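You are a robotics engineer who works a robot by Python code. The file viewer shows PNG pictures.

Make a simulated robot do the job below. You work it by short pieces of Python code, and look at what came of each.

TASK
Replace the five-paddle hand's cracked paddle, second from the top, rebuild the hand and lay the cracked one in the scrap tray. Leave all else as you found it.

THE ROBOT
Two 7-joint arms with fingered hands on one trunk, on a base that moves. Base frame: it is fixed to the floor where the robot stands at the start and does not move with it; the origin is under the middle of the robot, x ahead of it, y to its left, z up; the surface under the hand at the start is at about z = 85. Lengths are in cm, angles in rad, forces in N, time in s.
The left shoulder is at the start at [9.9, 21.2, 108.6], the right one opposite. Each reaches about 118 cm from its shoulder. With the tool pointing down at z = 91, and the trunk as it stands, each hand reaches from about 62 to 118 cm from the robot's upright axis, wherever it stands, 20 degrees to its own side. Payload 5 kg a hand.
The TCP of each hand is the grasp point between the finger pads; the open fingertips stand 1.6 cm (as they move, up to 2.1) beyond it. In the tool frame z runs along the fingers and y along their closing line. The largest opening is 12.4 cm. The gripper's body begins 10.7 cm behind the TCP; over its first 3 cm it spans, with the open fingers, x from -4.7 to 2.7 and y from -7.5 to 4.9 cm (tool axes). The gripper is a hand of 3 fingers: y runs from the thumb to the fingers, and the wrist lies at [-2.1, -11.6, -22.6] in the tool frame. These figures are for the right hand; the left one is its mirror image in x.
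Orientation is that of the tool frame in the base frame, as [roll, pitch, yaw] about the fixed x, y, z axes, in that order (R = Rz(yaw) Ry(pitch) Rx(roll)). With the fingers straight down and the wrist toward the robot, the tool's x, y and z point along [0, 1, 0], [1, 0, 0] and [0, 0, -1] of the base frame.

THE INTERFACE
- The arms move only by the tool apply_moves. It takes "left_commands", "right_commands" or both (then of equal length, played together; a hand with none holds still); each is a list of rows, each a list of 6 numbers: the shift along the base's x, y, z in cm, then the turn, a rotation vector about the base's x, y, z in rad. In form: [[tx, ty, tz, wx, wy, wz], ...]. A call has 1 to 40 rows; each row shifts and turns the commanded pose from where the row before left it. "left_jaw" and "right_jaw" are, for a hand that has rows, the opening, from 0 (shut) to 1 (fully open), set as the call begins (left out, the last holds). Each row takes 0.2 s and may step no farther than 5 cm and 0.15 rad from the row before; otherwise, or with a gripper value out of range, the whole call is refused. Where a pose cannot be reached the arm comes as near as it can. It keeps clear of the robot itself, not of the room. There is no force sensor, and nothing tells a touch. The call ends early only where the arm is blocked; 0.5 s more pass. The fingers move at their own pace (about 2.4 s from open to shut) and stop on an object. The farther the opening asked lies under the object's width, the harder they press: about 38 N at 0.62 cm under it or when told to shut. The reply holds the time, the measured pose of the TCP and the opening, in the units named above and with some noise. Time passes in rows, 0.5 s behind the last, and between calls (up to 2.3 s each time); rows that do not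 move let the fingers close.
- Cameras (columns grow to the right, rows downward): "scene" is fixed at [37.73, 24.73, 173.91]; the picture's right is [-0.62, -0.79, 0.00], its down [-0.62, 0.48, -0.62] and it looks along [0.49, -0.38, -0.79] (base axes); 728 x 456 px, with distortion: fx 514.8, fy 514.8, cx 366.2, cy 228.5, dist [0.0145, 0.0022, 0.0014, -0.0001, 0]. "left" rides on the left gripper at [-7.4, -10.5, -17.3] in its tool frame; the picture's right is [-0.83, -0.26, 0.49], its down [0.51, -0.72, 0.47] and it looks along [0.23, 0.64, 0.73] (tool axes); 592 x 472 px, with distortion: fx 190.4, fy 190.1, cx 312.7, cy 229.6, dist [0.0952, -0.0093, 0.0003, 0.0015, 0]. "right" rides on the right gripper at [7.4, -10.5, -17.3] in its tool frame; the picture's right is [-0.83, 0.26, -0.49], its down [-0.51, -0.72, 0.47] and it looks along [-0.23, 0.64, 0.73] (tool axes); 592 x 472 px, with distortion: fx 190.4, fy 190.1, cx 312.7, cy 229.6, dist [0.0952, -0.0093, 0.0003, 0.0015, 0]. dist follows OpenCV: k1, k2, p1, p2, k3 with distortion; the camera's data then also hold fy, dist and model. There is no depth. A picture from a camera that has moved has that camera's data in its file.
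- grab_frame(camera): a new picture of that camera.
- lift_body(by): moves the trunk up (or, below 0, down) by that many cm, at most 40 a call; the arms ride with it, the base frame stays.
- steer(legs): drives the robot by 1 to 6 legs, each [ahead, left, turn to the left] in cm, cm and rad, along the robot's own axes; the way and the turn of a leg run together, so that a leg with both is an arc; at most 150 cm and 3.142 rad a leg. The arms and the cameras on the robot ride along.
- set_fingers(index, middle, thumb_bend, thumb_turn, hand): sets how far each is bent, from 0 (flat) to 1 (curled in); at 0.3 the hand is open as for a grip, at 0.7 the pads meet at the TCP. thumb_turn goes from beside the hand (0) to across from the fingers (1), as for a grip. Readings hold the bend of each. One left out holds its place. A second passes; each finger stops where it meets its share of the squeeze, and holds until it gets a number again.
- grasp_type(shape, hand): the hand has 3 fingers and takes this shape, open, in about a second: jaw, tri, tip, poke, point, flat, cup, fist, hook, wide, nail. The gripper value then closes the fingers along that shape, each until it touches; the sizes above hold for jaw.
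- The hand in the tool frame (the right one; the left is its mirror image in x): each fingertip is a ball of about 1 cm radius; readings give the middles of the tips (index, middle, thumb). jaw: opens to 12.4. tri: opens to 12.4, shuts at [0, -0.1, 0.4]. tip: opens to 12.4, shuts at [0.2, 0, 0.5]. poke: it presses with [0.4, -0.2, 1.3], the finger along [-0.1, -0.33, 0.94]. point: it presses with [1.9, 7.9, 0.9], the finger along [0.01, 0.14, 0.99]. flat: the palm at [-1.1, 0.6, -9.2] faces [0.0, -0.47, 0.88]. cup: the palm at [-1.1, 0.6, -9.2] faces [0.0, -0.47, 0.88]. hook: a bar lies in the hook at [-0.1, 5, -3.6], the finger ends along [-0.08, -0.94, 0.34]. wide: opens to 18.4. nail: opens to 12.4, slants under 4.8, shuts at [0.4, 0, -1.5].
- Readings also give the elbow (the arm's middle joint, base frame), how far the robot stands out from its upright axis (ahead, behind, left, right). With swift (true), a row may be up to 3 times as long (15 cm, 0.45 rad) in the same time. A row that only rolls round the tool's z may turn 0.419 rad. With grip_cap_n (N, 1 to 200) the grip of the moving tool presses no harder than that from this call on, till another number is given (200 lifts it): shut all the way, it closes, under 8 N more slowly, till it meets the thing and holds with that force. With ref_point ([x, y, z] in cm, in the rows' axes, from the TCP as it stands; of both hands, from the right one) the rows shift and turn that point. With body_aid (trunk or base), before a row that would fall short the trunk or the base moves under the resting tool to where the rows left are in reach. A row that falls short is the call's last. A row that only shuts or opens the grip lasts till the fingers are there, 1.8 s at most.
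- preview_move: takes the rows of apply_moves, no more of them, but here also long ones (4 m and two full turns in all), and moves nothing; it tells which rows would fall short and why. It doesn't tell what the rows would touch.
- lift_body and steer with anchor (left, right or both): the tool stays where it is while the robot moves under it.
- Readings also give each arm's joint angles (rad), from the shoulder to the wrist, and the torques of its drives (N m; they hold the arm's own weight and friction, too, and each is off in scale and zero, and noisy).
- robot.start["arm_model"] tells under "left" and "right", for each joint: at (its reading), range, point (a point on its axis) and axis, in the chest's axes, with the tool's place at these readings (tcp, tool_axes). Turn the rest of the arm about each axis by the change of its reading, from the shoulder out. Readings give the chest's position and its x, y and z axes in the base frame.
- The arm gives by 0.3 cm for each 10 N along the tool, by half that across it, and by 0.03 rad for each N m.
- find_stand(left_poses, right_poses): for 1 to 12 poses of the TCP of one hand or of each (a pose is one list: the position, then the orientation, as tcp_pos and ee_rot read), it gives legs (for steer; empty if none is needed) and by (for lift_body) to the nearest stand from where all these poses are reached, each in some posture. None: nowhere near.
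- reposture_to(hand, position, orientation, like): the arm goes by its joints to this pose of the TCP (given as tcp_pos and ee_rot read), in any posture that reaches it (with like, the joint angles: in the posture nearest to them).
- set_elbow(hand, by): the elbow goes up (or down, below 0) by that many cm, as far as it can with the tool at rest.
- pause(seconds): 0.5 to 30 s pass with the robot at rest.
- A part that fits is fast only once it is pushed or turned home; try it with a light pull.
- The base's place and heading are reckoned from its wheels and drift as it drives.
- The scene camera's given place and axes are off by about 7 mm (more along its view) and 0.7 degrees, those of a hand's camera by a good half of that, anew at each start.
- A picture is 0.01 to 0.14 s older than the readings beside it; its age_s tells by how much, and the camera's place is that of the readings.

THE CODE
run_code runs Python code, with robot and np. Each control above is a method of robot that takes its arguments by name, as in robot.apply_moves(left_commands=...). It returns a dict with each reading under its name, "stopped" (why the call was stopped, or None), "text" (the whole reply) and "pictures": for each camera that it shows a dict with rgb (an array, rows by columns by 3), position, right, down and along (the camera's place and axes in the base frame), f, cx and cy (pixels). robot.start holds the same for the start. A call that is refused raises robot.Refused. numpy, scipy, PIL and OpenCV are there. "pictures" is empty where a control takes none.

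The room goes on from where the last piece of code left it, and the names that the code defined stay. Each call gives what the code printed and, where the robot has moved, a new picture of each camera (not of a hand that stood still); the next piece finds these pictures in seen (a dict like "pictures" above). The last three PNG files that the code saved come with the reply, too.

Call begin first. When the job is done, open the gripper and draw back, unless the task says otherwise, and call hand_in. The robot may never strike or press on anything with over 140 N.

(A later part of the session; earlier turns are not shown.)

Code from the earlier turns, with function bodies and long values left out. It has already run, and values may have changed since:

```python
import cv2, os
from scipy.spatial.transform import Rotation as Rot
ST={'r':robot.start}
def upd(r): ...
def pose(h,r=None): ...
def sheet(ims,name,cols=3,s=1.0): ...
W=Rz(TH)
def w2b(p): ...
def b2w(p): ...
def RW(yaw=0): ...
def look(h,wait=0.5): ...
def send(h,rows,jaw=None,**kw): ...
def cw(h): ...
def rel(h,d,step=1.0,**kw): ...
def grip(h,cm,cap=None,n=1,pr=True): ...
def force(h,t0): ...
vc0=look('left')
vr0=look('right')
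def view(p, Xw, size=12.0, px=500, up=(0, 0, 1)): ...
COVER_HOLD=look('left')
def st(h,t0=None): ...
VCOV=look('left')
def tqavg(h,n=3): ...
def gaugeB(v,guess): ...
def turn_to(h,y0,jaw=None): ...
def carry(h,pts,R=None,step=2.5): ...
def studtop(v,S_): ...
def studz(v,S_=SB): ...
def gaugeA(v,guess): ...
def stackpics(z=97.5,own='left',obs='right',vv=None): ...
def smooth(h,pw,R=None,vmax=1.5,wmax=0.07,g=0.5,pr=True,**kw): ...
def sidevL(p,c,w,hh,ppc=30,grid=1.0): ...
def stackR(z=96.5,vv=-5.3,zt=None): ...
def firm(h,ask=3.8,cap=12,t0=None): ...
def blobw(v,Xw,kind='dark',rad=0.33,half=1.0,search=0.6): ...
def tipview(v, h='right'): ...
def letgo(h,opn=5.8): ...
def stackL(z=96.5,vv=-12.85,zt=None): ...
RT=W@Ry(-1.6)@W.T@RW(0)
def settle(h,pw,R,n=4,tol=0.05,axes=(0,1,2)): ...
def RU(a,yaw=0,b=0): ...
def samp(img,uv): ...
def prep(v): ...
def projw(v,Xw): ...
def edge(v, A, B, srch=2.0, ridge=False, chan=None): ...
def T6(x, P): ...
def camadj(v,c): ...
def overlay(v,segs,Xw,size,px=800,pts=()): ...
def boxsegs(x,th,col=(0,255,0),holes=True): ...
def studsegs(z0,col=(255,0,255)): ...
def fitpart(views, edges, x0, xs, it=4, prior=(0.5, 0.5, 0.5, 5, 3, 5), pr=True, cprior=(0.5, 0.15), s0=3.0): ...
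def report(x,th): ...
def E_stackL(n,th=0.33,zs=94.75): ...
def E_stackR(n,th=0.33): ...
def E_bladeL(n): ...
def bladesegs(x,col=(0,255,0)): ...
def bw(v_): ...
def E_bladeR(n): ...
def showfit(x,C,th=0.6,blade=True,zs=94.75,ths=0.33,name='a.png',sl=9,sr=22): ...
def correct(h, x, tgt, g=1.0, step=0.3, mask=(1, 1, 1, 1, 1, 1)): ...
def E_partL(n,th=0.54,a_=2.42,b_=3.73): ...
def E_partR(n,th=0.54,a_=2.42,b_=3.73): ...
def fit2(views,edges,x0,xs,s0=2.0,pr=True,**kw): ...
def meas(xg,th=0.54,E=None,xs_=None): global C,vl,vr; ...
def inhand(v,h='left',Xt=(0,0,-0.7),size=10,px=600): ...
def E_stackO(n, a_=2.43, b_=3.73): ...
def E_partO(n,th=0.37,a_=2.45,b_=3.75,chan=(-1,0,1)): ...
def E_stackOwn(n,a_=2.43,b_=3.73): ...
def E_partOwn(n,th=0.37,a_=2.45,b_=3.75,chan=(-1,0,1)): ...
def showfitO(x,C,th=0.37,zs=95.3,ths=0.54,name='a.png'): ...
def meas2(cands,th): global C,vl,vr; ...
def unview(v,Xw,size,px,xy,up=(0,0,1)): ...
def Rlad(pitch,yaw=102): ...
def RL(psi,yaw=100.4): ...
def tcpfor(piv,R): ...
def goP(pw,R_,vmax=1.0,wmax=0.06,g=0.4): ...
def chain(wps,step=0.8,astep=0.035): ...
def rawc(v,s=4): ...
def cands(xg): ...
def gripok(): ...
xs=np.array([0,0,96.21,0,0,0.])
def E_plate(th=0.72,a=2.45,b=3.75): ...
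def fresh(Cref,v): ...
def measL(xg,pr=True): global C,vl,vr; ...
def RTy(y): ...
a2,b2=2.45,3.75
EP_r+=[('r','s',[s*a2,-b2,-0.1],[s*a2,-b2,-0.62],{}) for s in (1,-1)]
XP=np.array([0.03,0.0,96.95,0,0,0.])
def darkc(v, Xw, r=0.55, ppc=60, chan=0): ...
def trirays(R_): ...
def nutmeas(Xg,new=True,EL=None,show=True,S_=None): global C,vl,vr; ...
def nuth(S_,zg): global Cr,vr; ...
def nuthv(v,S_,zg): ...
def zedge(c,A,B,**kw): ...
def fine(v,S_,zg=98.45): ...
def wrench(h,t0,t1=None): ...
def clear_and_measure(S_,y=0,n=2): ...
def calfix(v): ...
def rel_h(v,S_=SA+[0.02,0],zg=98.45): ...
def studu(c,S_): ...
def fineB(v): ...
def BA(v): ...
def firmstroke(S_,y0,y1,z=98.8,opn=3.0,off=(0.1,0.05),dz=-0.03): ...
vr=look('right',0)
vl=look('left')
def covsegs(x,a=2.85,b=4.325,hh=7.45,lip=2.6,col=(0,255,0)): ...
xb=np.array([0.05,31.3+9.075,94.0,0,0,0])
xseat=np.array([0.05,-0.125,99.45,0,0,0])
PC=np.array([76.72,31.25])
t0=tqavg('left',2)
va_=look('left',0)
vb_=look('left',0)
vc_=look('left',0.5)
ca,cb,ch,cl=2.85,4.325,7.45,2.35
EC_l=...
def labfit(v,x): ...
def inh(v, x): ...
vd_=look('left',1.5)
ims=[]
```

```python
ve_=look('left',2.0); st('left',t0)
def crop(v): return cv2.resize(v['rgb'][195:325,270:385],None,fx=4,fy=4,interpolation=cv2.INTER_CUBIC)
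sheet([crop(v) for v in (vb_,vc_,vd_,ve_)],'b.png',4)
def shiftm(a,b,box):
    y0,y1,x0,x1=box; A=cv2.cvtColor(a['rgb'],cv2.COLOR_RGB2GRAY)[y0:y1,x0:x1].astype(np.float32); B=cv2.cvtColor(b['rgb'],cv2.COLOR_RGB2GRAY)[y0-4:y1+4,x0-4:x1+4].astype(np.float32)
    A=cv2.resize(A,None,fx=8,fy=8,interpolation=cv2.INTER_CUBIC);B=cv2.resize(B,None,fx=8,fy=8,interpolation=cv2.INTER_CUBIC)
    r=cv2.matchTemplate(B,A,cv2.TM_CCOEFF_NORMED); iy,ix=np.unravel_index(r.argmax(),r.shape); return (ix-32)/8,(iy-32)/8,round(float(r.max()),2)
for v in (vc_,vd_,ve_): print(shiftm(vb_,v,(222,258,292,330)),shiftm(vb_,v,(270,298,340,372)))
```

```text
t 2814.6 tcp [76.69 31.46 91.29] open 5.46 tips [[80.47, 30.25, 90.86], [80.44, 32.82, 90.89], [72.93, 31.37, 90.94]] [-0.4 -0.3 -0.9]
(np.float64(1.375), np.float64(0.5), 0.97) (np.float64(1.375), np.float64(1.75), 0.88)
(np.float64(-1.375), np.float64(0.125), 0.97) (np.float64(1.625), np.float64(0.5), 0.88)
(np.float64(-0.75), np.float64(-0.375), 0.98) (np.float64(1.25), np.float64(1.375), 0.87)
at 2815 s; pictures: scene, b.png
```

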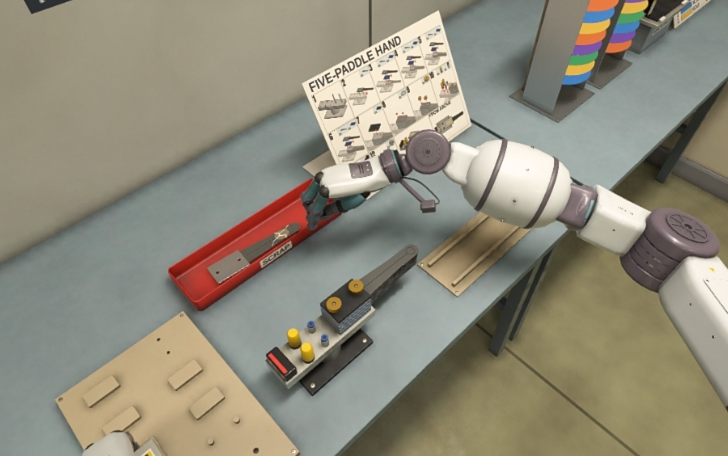

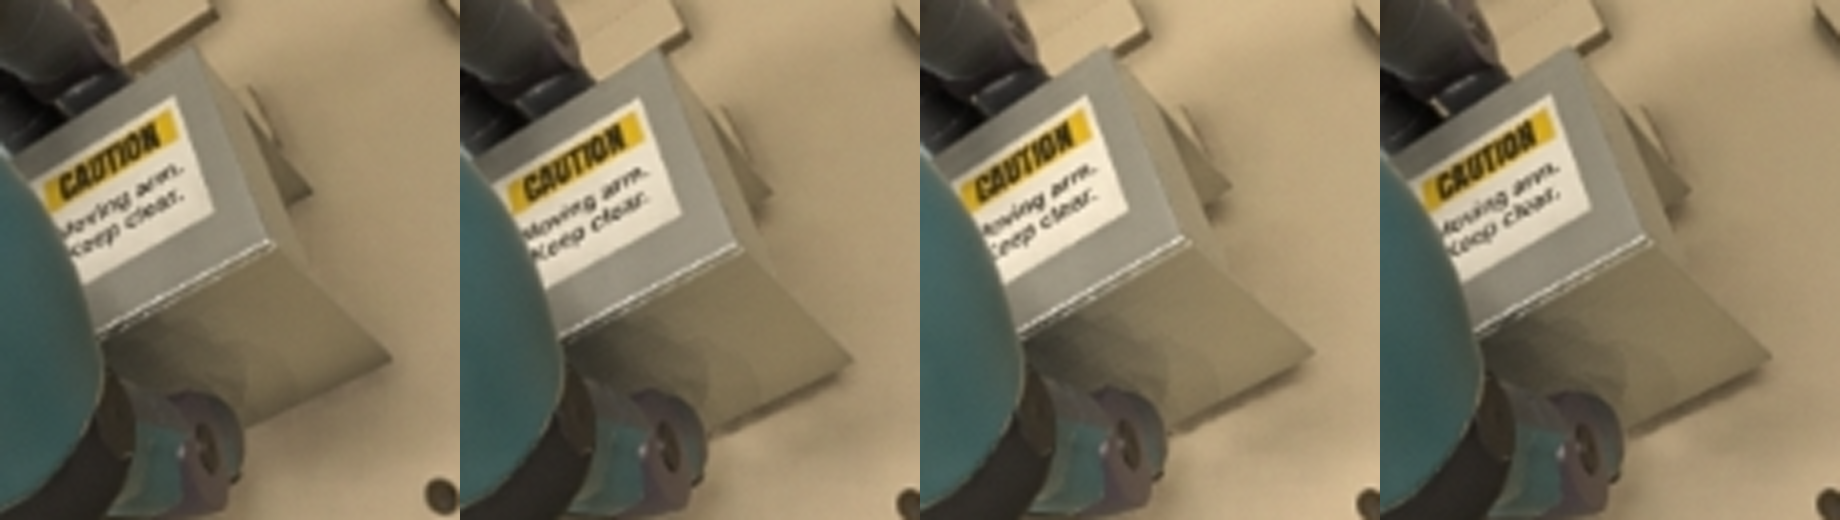

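```python
send('left',[[0]*6]*2,grip_cap_n=8); st('left')
vs_=[]
for i in range(4):
    v=look('left',0.7); st('left'); vs_.append(v); print(shiftm(vb_,v,(222,258,292,330)),shiftm(vb_,v,(270,298,340,372)))
    if ST['r']['left_opening']<4.95: break
sheet([crop(v) for v in vs_],'b.png',4)
```

```text
t 2817.7 tcp [76.69 31.46 91.29] open 5.44 tips [[80.29, 30.26, 90.88], [80.42, 32.6, 90.9], [72.93, 31.37, 90.94]] 
  t 2818.7 tcp [76.69 31.46 91.29] open 5.42 tips [[80.29, 30.26, 90.88], [80.42, 32.6, 90.9], [72.93, 31.37, 90.94]] 
(np.float64(-1.5), np.float64(0.375), 0.97) (np.float64(1.25), np.float64(1.5), 0.87)
  t 2820.2 tcp [76.69 31.46 91.29] open 5.42 tips [[80.29, 30.26, 90.88], [80.42, 32.6, 90.9], [72.93, 31.37, 90.94]] 
(np.float64(-1.5), np.float64(0.375), 0.97) (np.float64(1.25), np.float64(1.5), 0.87)
  t 2821.7 tcp [76.69 31.46 91.29] open 5.42 tips [[80.29, 30.26, 90.88], [80.42, 32.6, 90.9], [72.93, 31.37, 90.94]] 
(np.float64(-1.5), np.float64(0.375), 0.97) (np.float64(1.25), np.float64(1.5), 0.87)
  t 2823.1 tcp [76.69 31.46 91.29] open 5.39 tips [[80.38, 30.27, 90.92], [80.42, 32.6, 90.9], [73.0, 31.48, 90.91]] 
(np.float64(-0.625), np.float64(-0.375), 0.98) (np.float64(1.25), np.float64(1.125), 0.88)
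at 2824 s; pictures: scene, b.png
```

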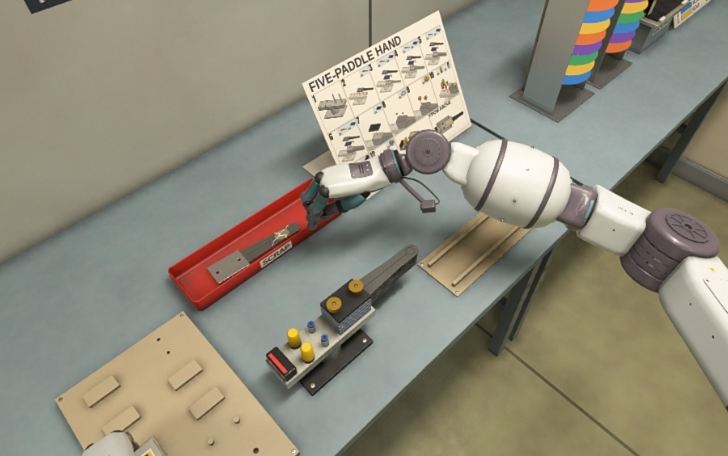

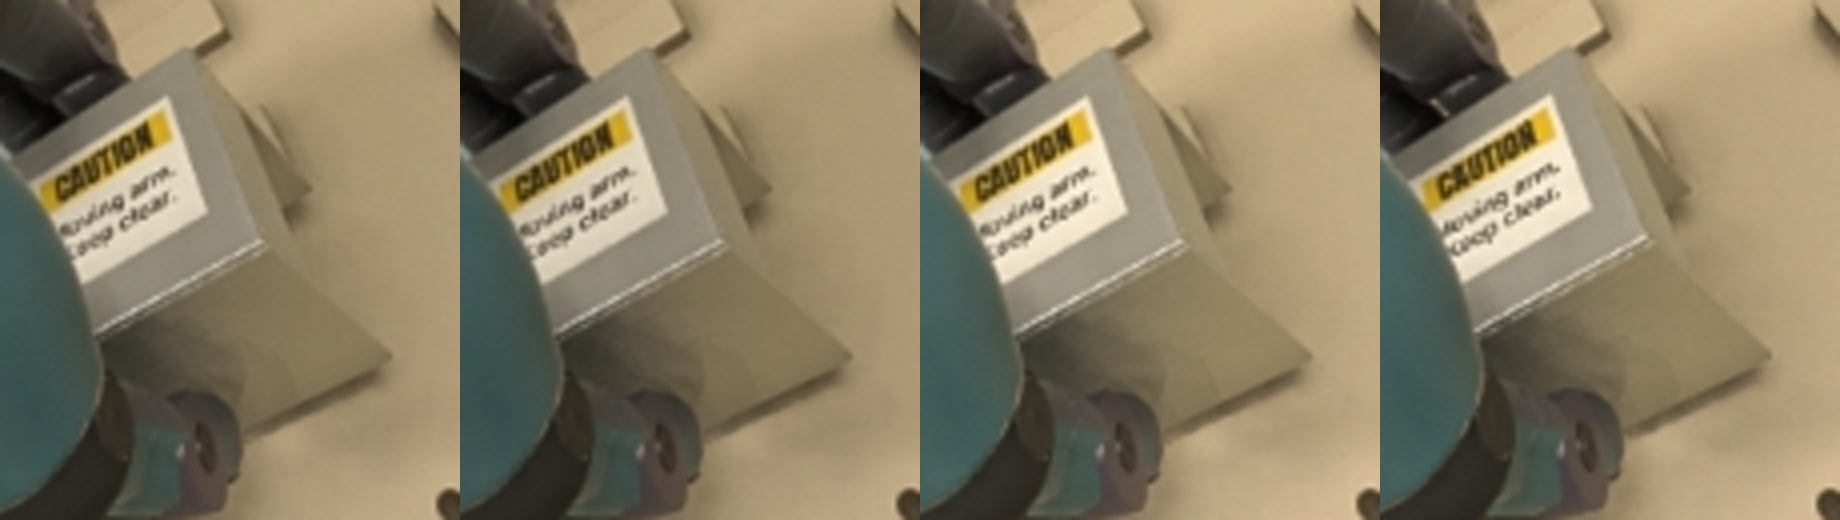

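```python
smooth('left',[76.72,31.3,97],RTy(0),vmax=1.3,g=0,pr=False); st('left')
smooth('left',[76.72,20,103.8],RTy(0),vmax=1.6,g=0,pr=False); st('left')
smooth('left',[76.72,-8.6,103.6],RTy(0),vmax=1.8,g=0.5); st('left')
vl=look('left',0); vr=look('right',0)
print(shiftm(vb_,vl,(222,258,292,330)))
p=b2w(pose('left')[0]); xc=np.array([p[0]-76.7-0.08,p[1]+9.075-0.1,p[2]+3.85,0,0,0])
sg=covsegs(xc,lip=cl)+boxsegs(XP,0.72,(255,255,0),False)
sheet([overlay(vr,sg,[76.7,-12,101],14,900),overlay(vl,sg,[76.7,-11,101],16,900)],'a.png',2)
```

```text
t 2827.6 tcp [76.81 31.33 97.02] open 5.4 tips [[80.5, 30.14, 96.65], [80.53, 32.47, 96.63], [73.12, 31.35, 96.64]] 
  t 2830.9 tcp [ 76.72  19.93 103.84] open 5.39 tips [[80.41, 18.74, 103.46], [80.44, 21.07, 103.45], [73.03, 19.95, 103.46]] 
left t 2837.0 W [ 76.67  -8.69 103.65] rv [-0.17 -1.58 -0.07] open 5.35 stop None
  t 2837.0 tcp [ 76.67  -8.69 103.65] open 5.35 tips [[80.28, -9.92, 103.3], [80.39, -7.54, 103.26], [72.87, -8.65, 103.19]] 
(np.float64(-0.375), np.float64(-0.125), 0.94)
at 2838 s; pictures: scene, left, a.png
```

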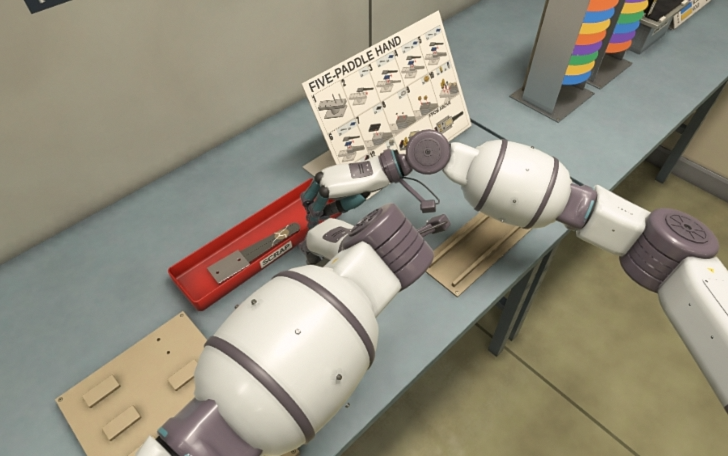

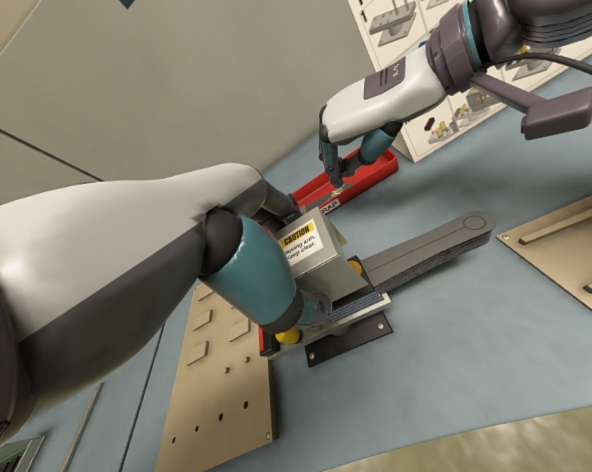

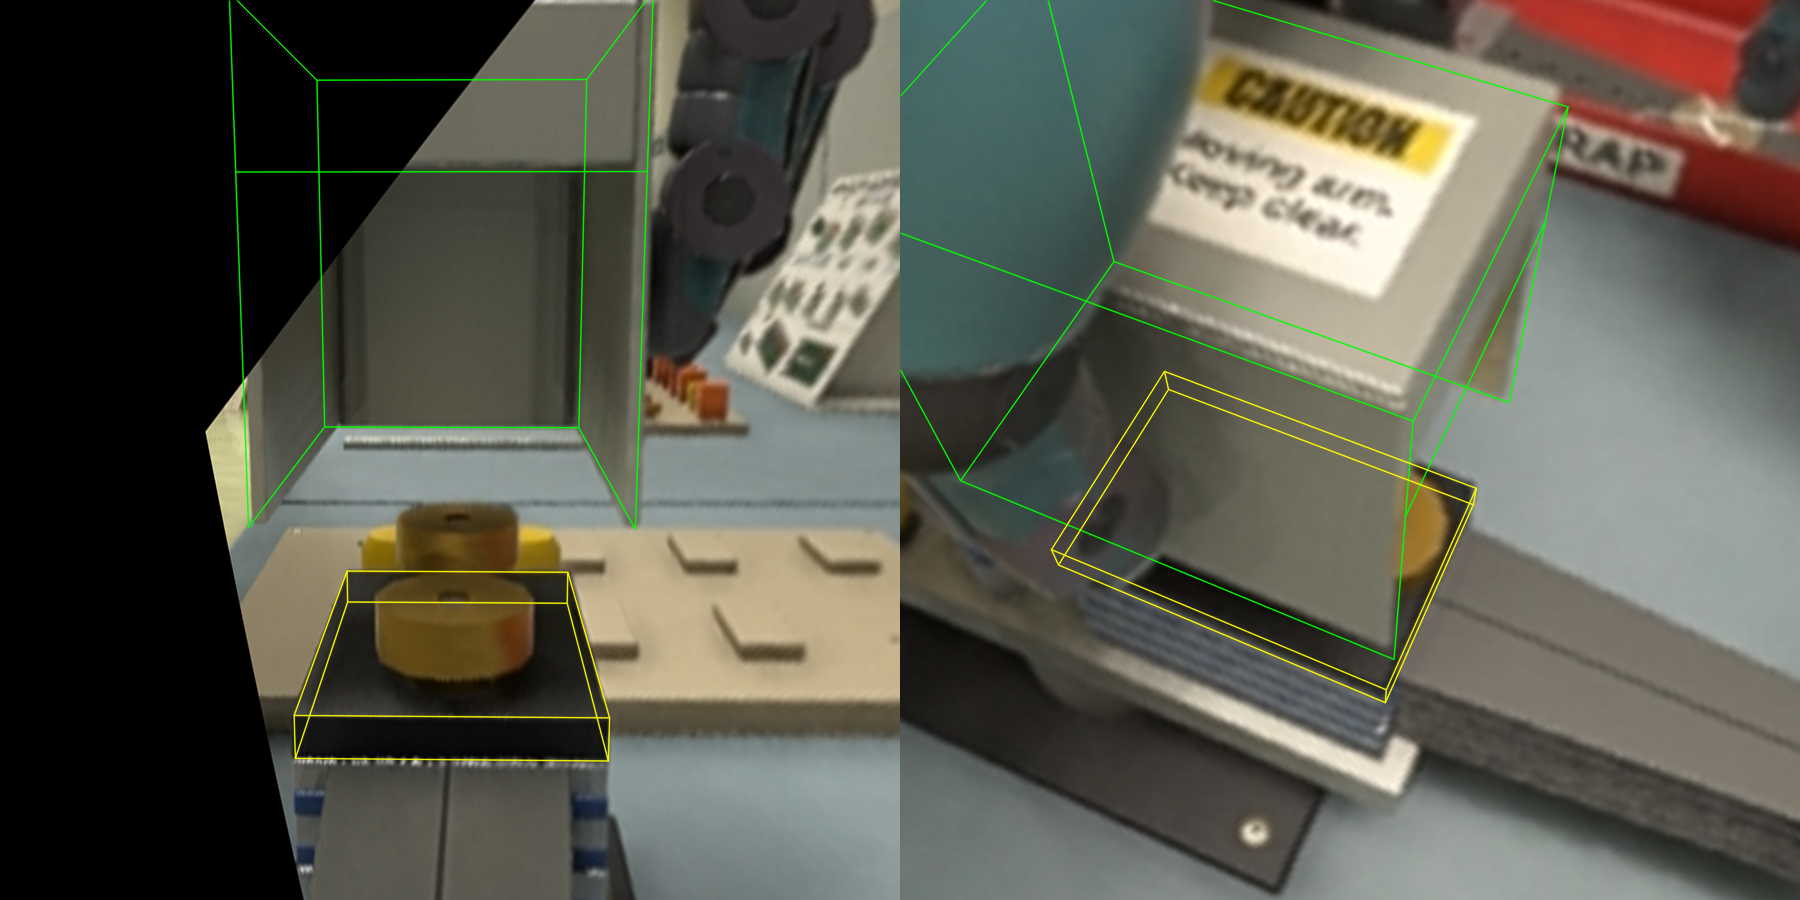

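```python
ci=2.62
def EC_r(full=True):
    E=[('r','p',[ca,-cb,-7.3],[ca,-cb,-5.9],{}),('r','p',[-ca,-cb,-7.3],[-ca,-cb,-5.9],{})]
    E+=[('r','p',[s*ci,-3.5,-ch],[s*ci,-0.5,-ch],{}) for s in (1,-1)]+[('r','p',[s*ci,0,-ch],[s*ci,3.0,-ch],{}) for s in (1,-1)]
    E+=[('r','p',[s*0.3,cb-0.23,-ch],[s*2.1,cb-0.23,-ch],{}) for s in (1,-1)]
    E+=[('r','p',[0,-cb,-cl+0.05],[2.2,-cb,-cl+0.05],{'w':0.3}),('r','p',[ca,-cb,-0.5],[ca,-cb,-2.2],{'w':0.5})]
    return E
EP_lC=[('l','s',[-a2,-0.3,-0.72],[-a2,-3.4,-0.72],{}),('l','s',[2.0,-b2,-0.72],[0,-b2,-0.72],{}),('l','s',[0,-b2,-0.72],[-2.0,-b2,-0.72],{}),('l','s',[-a2,-0.8,-4.95],[-a2,-3.4,-4.95],{}),('l','s',[a2,-2.8,0],[a2,-3.6,0],{'w':0.5})]
lab=[('l','p',[1.8,-0.2,0],[1.8,-3.2,0],{}),('l','p',[-1.8,-0.7,0],[-1.8,-3.2,0],{}),('l','p',[1.6,-3.47,0],[-1.6,-3.47,0],{})]
EEc=EP_r+EP_lC+EC_r()+[e for e in EC_l if e[4].get('w',1)>0.5]+lab
xc0=xc+np.array([0.05,0.1,0.15,0,0,0])
x,C=fit2({'l':vl,'r':vr},EEc,xc0,XP,s0=3.0,pr=True,cprior=(0.25,0.15))
def covrep(x):
    B=T6(x,[[0,cb,-ch],[0,-cb,-ch]]); print(' bottom closed end (%.2f,%.2f,%.2f) open end (%.2f,%.2f,%.2f)'%(*B[0],*B[1]),'rot',x[3:].round(1))
def covshow(x,C,name='a.png'):
    sg=covsegs(x,lip=cl)+boxsegs(XP,0.72,(255,255,0),False); zc=x[2]-5.5
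    sheet([overlay(C['r'],sg,[76.7,-12,zc-1],11,900),overlay(C['l'],sg,[76.7,-11,zc],14,900)],name,2)
covrep(x); covshow(x,C)
```

```text
x [  0.     0.44 107.53  -0.47   0.25   0.01] sd [0.04 0.03 0.01 0.16 0.2  0.16]
 res px [('rp', -0.4), ('lp', -0.4), ('lp', 1.5)]
 bottom closed end (76.67,-4.37,100.04) open end (76.67,-13.02,100.12) rot [-0.5  0.2  0. ]
at 2838 s; pictures: a.png
```

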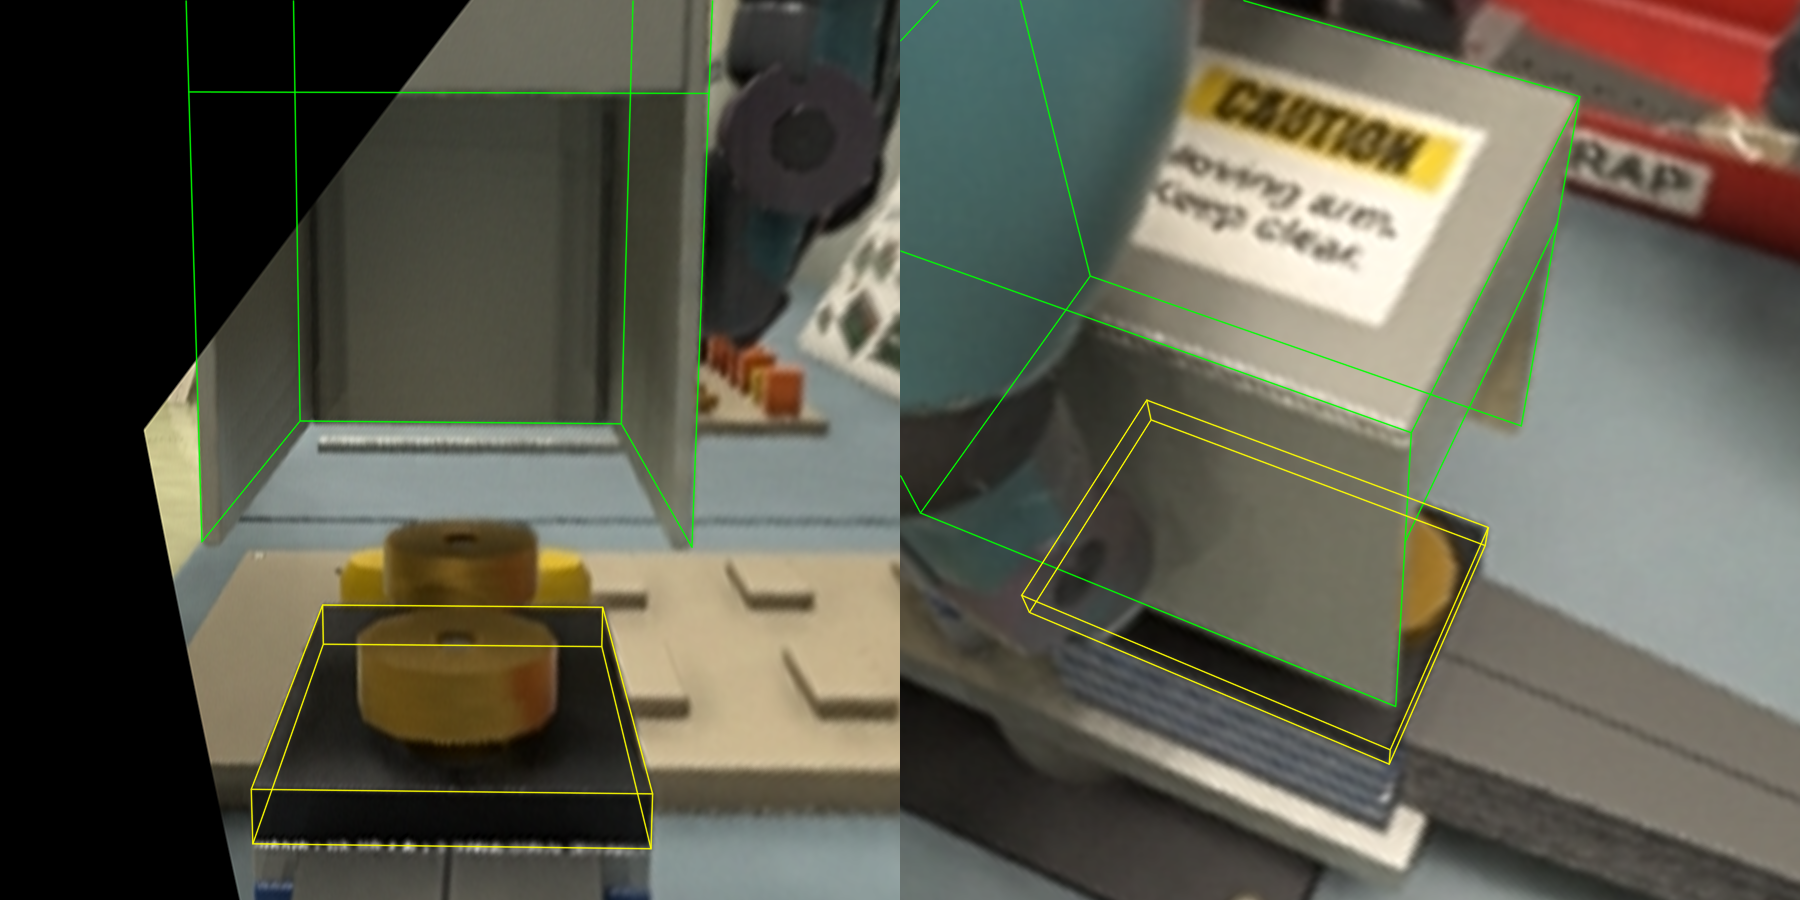

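```python
CRf=C['r']
c0=cw('left').copy()
smooth('left',c0+[0.06,0,-2.7],None,vmax=0.5,g=0,pr=False); upd(robot.pause(seconds=0.5)); st('left')
vl=look('left',0); vr=look('right',0)
xg=x+np.array([0.06,0,-2.7,0,0,0])
EP_rC=[e for e in EP_r if e[2][1]==-b2]
EECl=[e for e in EC_l if e[4].get('w',1)>0.5]+lab
ECr2=[('r','p',[s*ca,-cb,-7.3],[s*ca,-cb,-5.0],{}) for s in (1,-1)]+[('r','p',[s*ca,-cb,-4.5],[s*ca,-cb,-2.6],{}) for s in (1,-1)]+[('r','p',[s*0.3,-cb,-cl+0.05],[s*2.2,-cb,-cl+0.05],{'w':0.3}) for s in (1,-1)]
ECr3=[('r','p',[s*ci,-3.5,-ch],[s*ci,-0.5,-ch],{}) for s in (1,-1)]
EP_lC2=[('l','s',[-a2,-1.5,-4.95],[-a2,-3.4,-4.95],{}),('l','s',[2.0,-b2,-0.72],[0,-b2,-0.72],{}),('l','s',[0,-b2,-0.72],[-2.0,-b2,-0.72],{})]
x,C=fitpart({'l':vl,'r':fresh(CRf,vr)},EP_rC+EP_lC2+ECr2+ECr3+EECl,xg,XP,s0=2.5,pr=True,cprior=(0.15,0.08))
covrep(x); covshow(x,C)
sheet([view(C['r'],[76.7,-13,97.5],8,1000)],'b.png',1)
```

```text
t 2842.9 tcp [ 76.83  -8.69 100.95] open 5.39 tips [[80.44, -9.93, 100.6], [80.55, -7.55, 100.56], [73.03, -8.66, 100.49]] 
x [  0.13   0.37 104.92   0.11   0.1   -0.26] sd [0.03 0.03 0.02 0.28 0.16 0.25]
 res px [('lp', -0.4), ('lp', 1.5)]
 bottom closed end (76.84,-4.37,97.48) open end (76.80,-13.02,97.47) rot [ 0.1  0.1 -0.3]
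at 2844 s; pictures: scene, left, a.png, b.png
```

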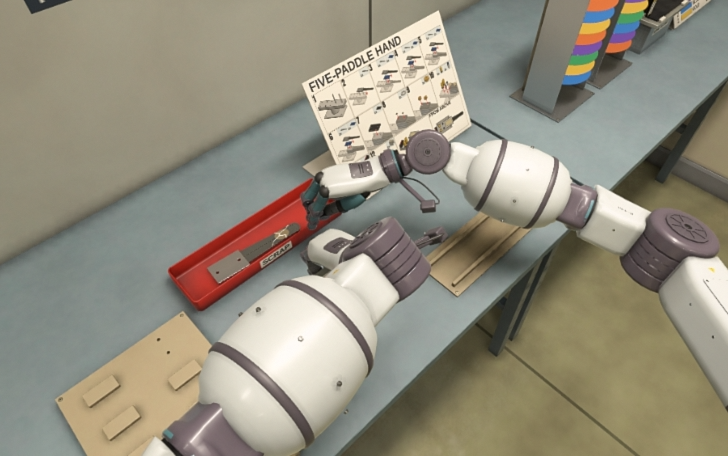

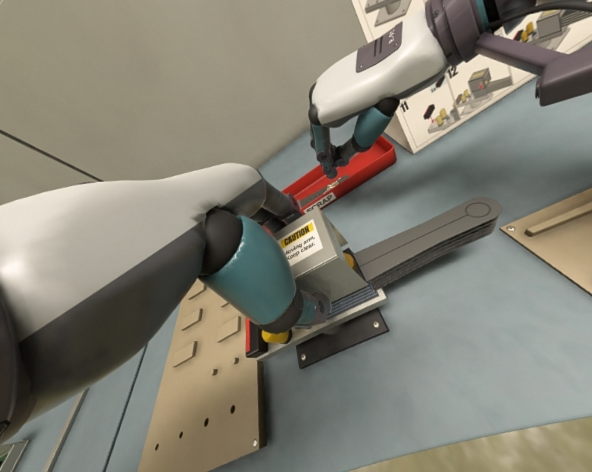

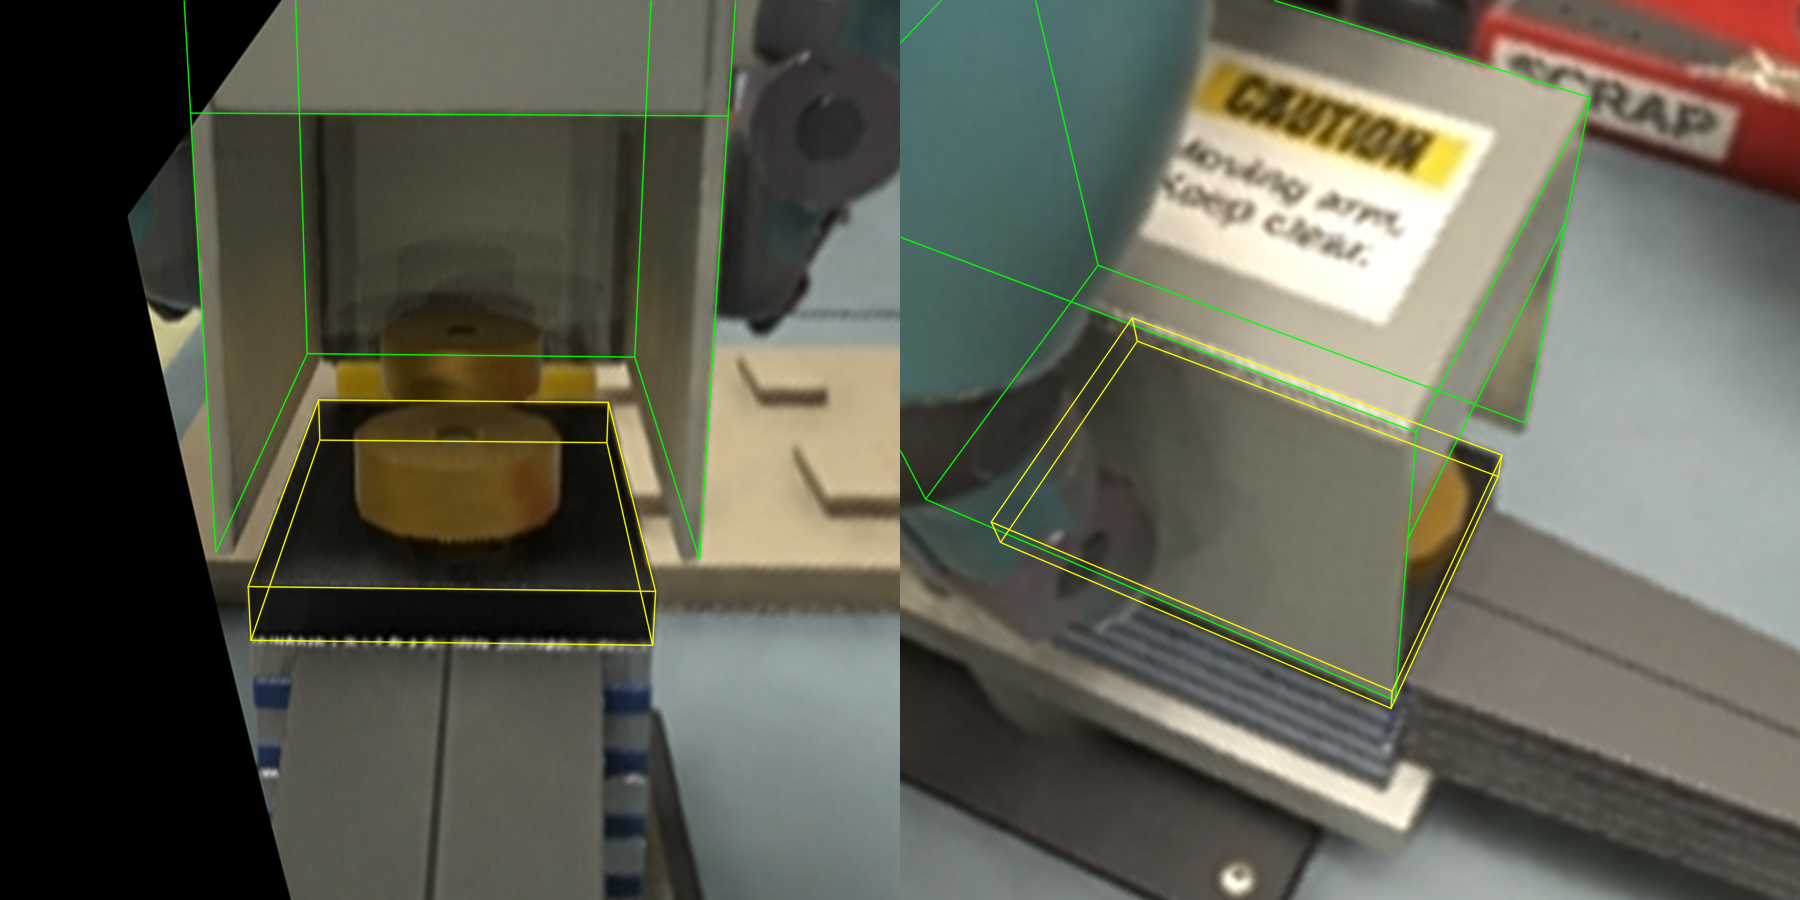

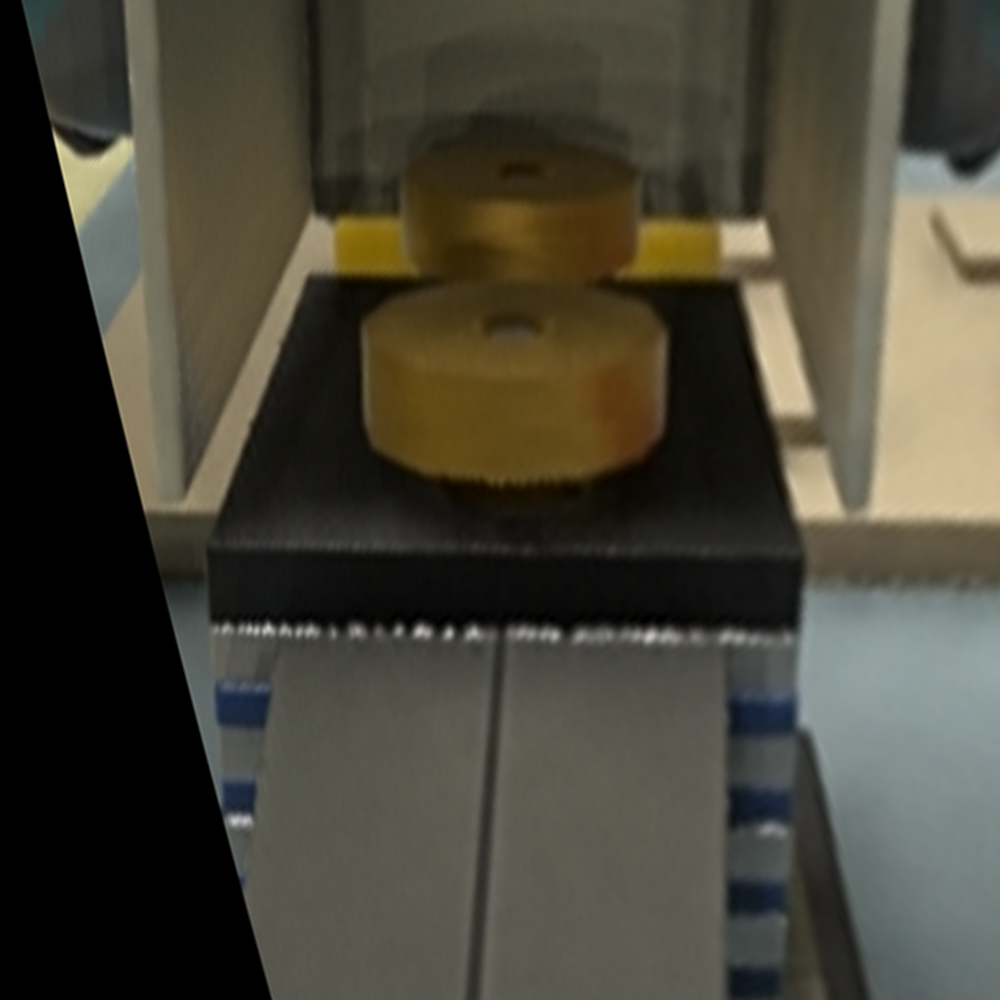

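```python
def covmeas(xg,pr=True):
    global vl,vr,C
    vl=look('left',0.5); vr=look('right',0)
    Es=[('r','s',[s*0.4,-b2,0],[s*2.0,-b2,0],{}) for s in (1,-1)]+[('r','s',[0,-4.3,-0.86],[0,-7,-0.86],{'ridge':True,'w':0.0})]
    zt=xg[2]; Ev=[('r','p',[s*ca,-cb,-7.3],[s*ca,-cb,-5.0],{}) for s in (1,-1)]+[('r','p',[s*ca,-cb,-2.4],[s*ca,-cb,-0.4],{}) for s in (1,-1)]+[('r','p',[s*0.3,-cb,-cl+0.05],[s*2.2,-cb,-cl+0.05],{'w':0.3}) for s in (1,-1)]
    x,C=fitpart({'l':vl,'r':fresh(CRf2,vr)},Es+Ev+EECl+ELarm,xg,XP,s0=2.5,pr=False,cprior=(0.1,0.04))
    if pr: covrep(x)
    return x
CRf2=C['r']
ELarm=[('l','s',[1.0,-b2,-0.72],[-2.0,-b2,-0.72],{'w':0.0})]
t0=tqavg('left',2)
rel('left',[-0.08,0,-0.25],step=0.1,pr=False); x=covmeas(x+np.array([-0.08,0,-0.25,0,0,0])); st('left',t0)
ims=[view(C['r'],[76.7,-13,96.5],8,600)]
for dz in (-0.5,-0.6):
    du=np.clip(76.73-T6(x,[0,0,-ch])[0][0],-0.06,0.06)*0.7
    rel('left',[du,0,dz],step=0.12,pr=False); x=covmeas(x+np.array([du,0,dz,0,0,0])); st('left',t0)
    ims.append(view(C['r'],[76.7,-13,96.5],8,600))
    if force('left',t0)[2]>3 or abs(x[4])>2: break
covshow(x,C); sheet(ims,'b.png',3)
```

```text
bottom closed end (76.65,-4.42,97.26) open end (76.74,-13.07,97.15) rot [ 0.7 -0.8  0.6]
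  t 2849.3 tcp [ 76.8   -8.61 100.67] open 5.41 tips [[80.41, -9.85, 100.32], [80.47, -7.48, 100.41], [72.87, -8.72, 100.31]] [ 0.8 -0.3 -0.2]
 bottom closed end (76.82,-4.39,96.59) open end (76.73,-13.04,96.63) rot [-0.3 -0.7 -0.6]
  t 2854.3 tcp [ 76.76  -8.51 100.04] open 5.12 tips [[80.27, -9.73, 99.61], [80.43, -7.37, 99.78], [73.13, -8.52, 99.53]] [ 0.8  0.1 -0.2]
 bottom closed end (76.63,-4.29,95.51) open end (76.71,-12.93,95.93) rot [-2.8 -0.2  0.5]
  t 2859.5 tcp [76.51 -8.73 99.47] open 4.71 tips [[79.89, -9.9, 98.99], [79.98, -7.55, 99.1], [72.91, -8.76, 98.99]] [ 0.5 -1.4 -0.1]
at 2861 s; pictures: scene, left, a.png, b.png
```

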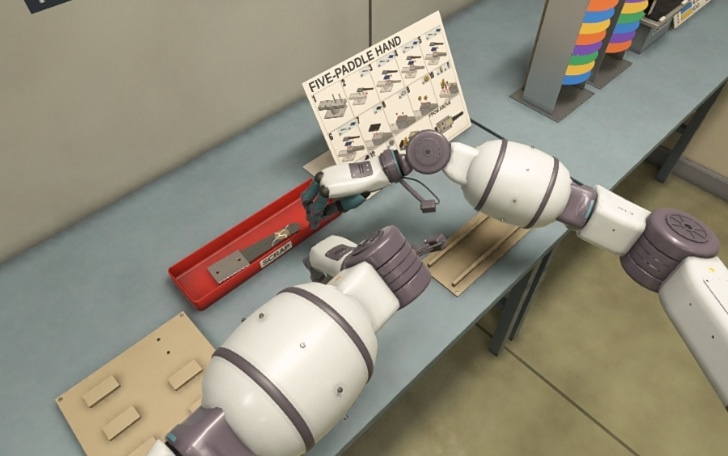

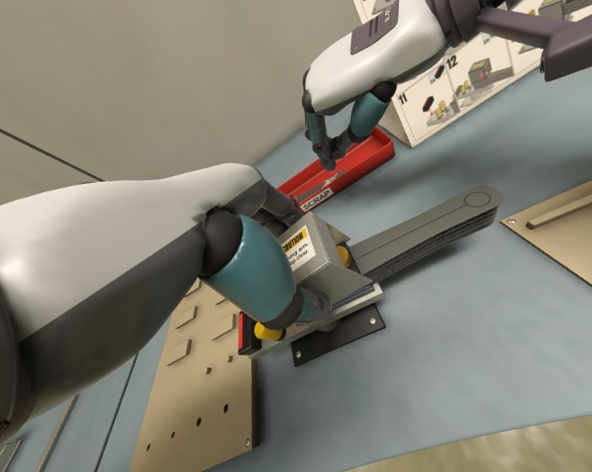

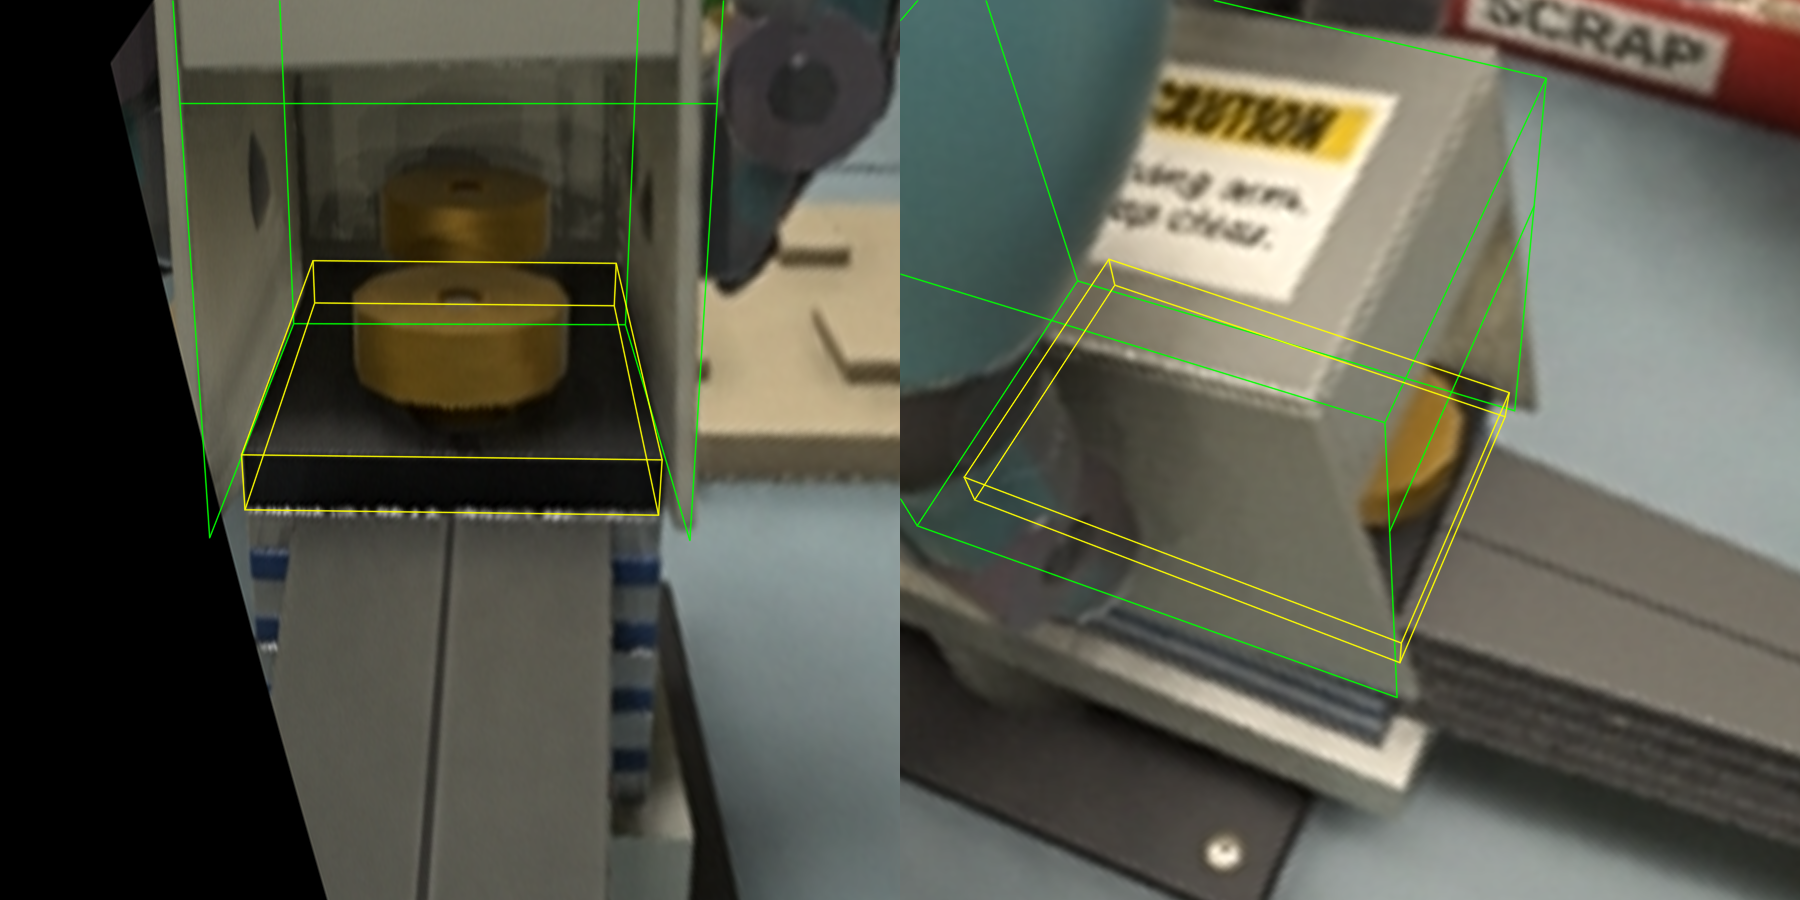

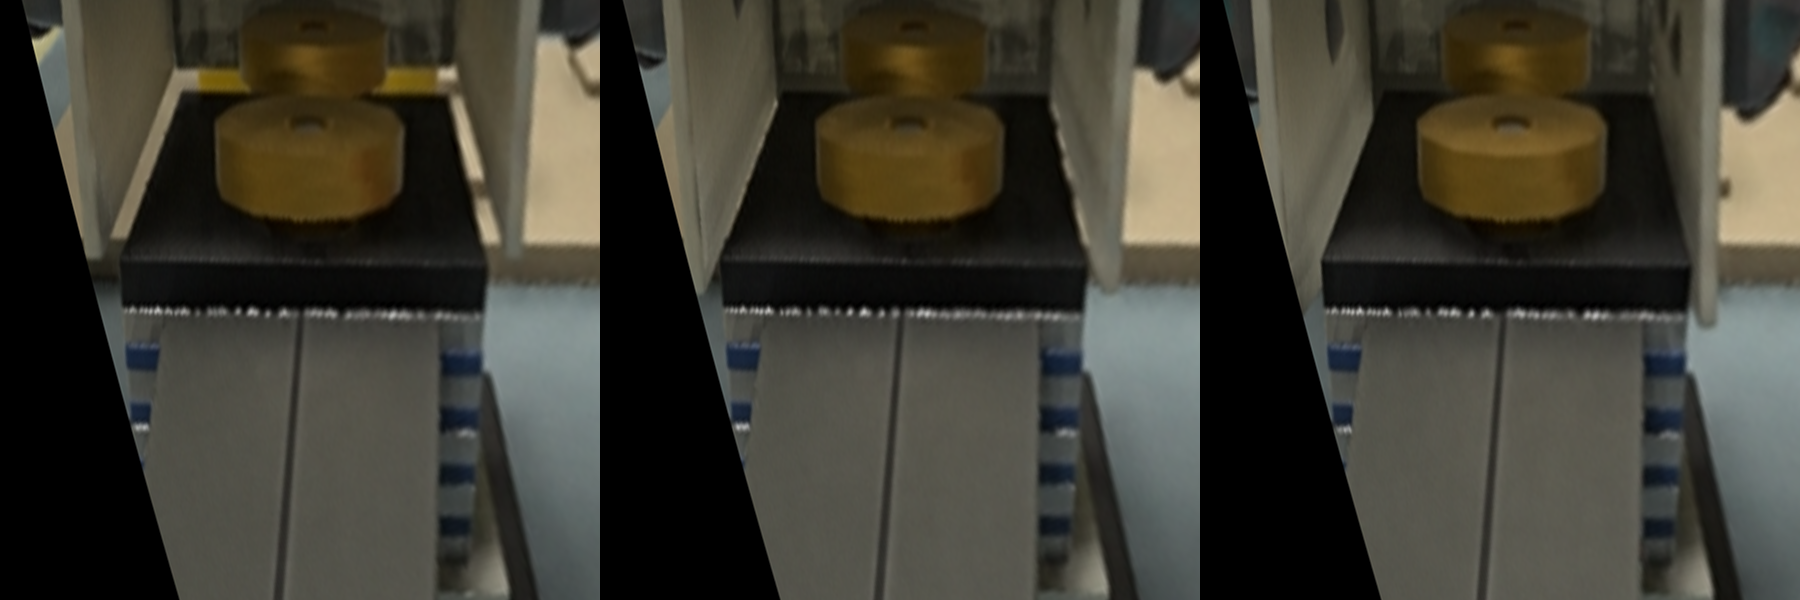

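```python
best=[]
for pit in (-8,-11,-14):
    for dv in (1.0,1.4):
        xg=np.array([-0.1,dv,103.1,pit,0,0])
        Ev=[('r','p',[ca,-cb,-7.3],[ca,-cb,-5.0],{})]+[('r','p',[s*ca,-cb,-4.5],[s*ca,-cb,-2.6],{}) for s in (1,-1)]+[('r','p',[s*ca,-cb,-2.4],[s*ca,-cb,-0.4],{}) for s in (1,-1)]+[('r','p',[s*0.3,-cb,-cl+0.05],[s*2.2,-cb,-cl+0.05],{'w':0.5}) for s in (1,-1)]
        Es=[('r','s',[s*0.4,-b2,0],[s*2.0,-b2,0],{}) for s in (1,-1)]
        x_,C_=fitpart({'l':vl,'r':fresh(CRf2,vr)},Es+Ev+EECl,xg,XP,s0=4,pr=False,cprior=(0.1,0.04),it=5,prior=(0.5,1,0.5,8,3,3))
        sc=0
        for n,kind,A,B,kw in Ev+EECl:
            P=T6(x_,[A,B]); uv,nn,g,off=edge(C_[n],P[0],P[1],srch=1.0); sc+=min(g,0.06)*np.exp(-off**2/0.5)
        best.append((sc,x_,C_)); print(round(sc,2),x_.round(2))
sc,x,C=max(best,key=lambda t:t[0]); covrep(x); covshow(x,C)
print(T6(x,[[0,cb-0.23,-ch],[0,-cb+0.23,-cl]]).round(2))
```

```text
0.79 [ -0.25   1.51 102.87 -10.92  -1.86   0.66]
0.65 [ -0.15   1.69 102.81 -11.27  -0.02   0.54]
0.54 [ -0.13   1.16 102.79 -11.89   0.29   0.37]
0.66 [ -0.17   1.52 102.82 -11.52  -0.64   0.56]
0.83 [ -0.32   1.16 102.85 -11.16  -1.75   0.72]
0.72 [ -0.13   1.53 102.81 -11.52  -0.43   0.47]
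 bottom closed end (76.57,-5.11,94.71) open end (76.66,-13.59,96.38) rot [-11.2  -1.8   0.7]
[[ 76.58  -5.33  94.75]
 [ 76.49 -12.38 101.34]]
at 2861 s; pictures: a.png
```

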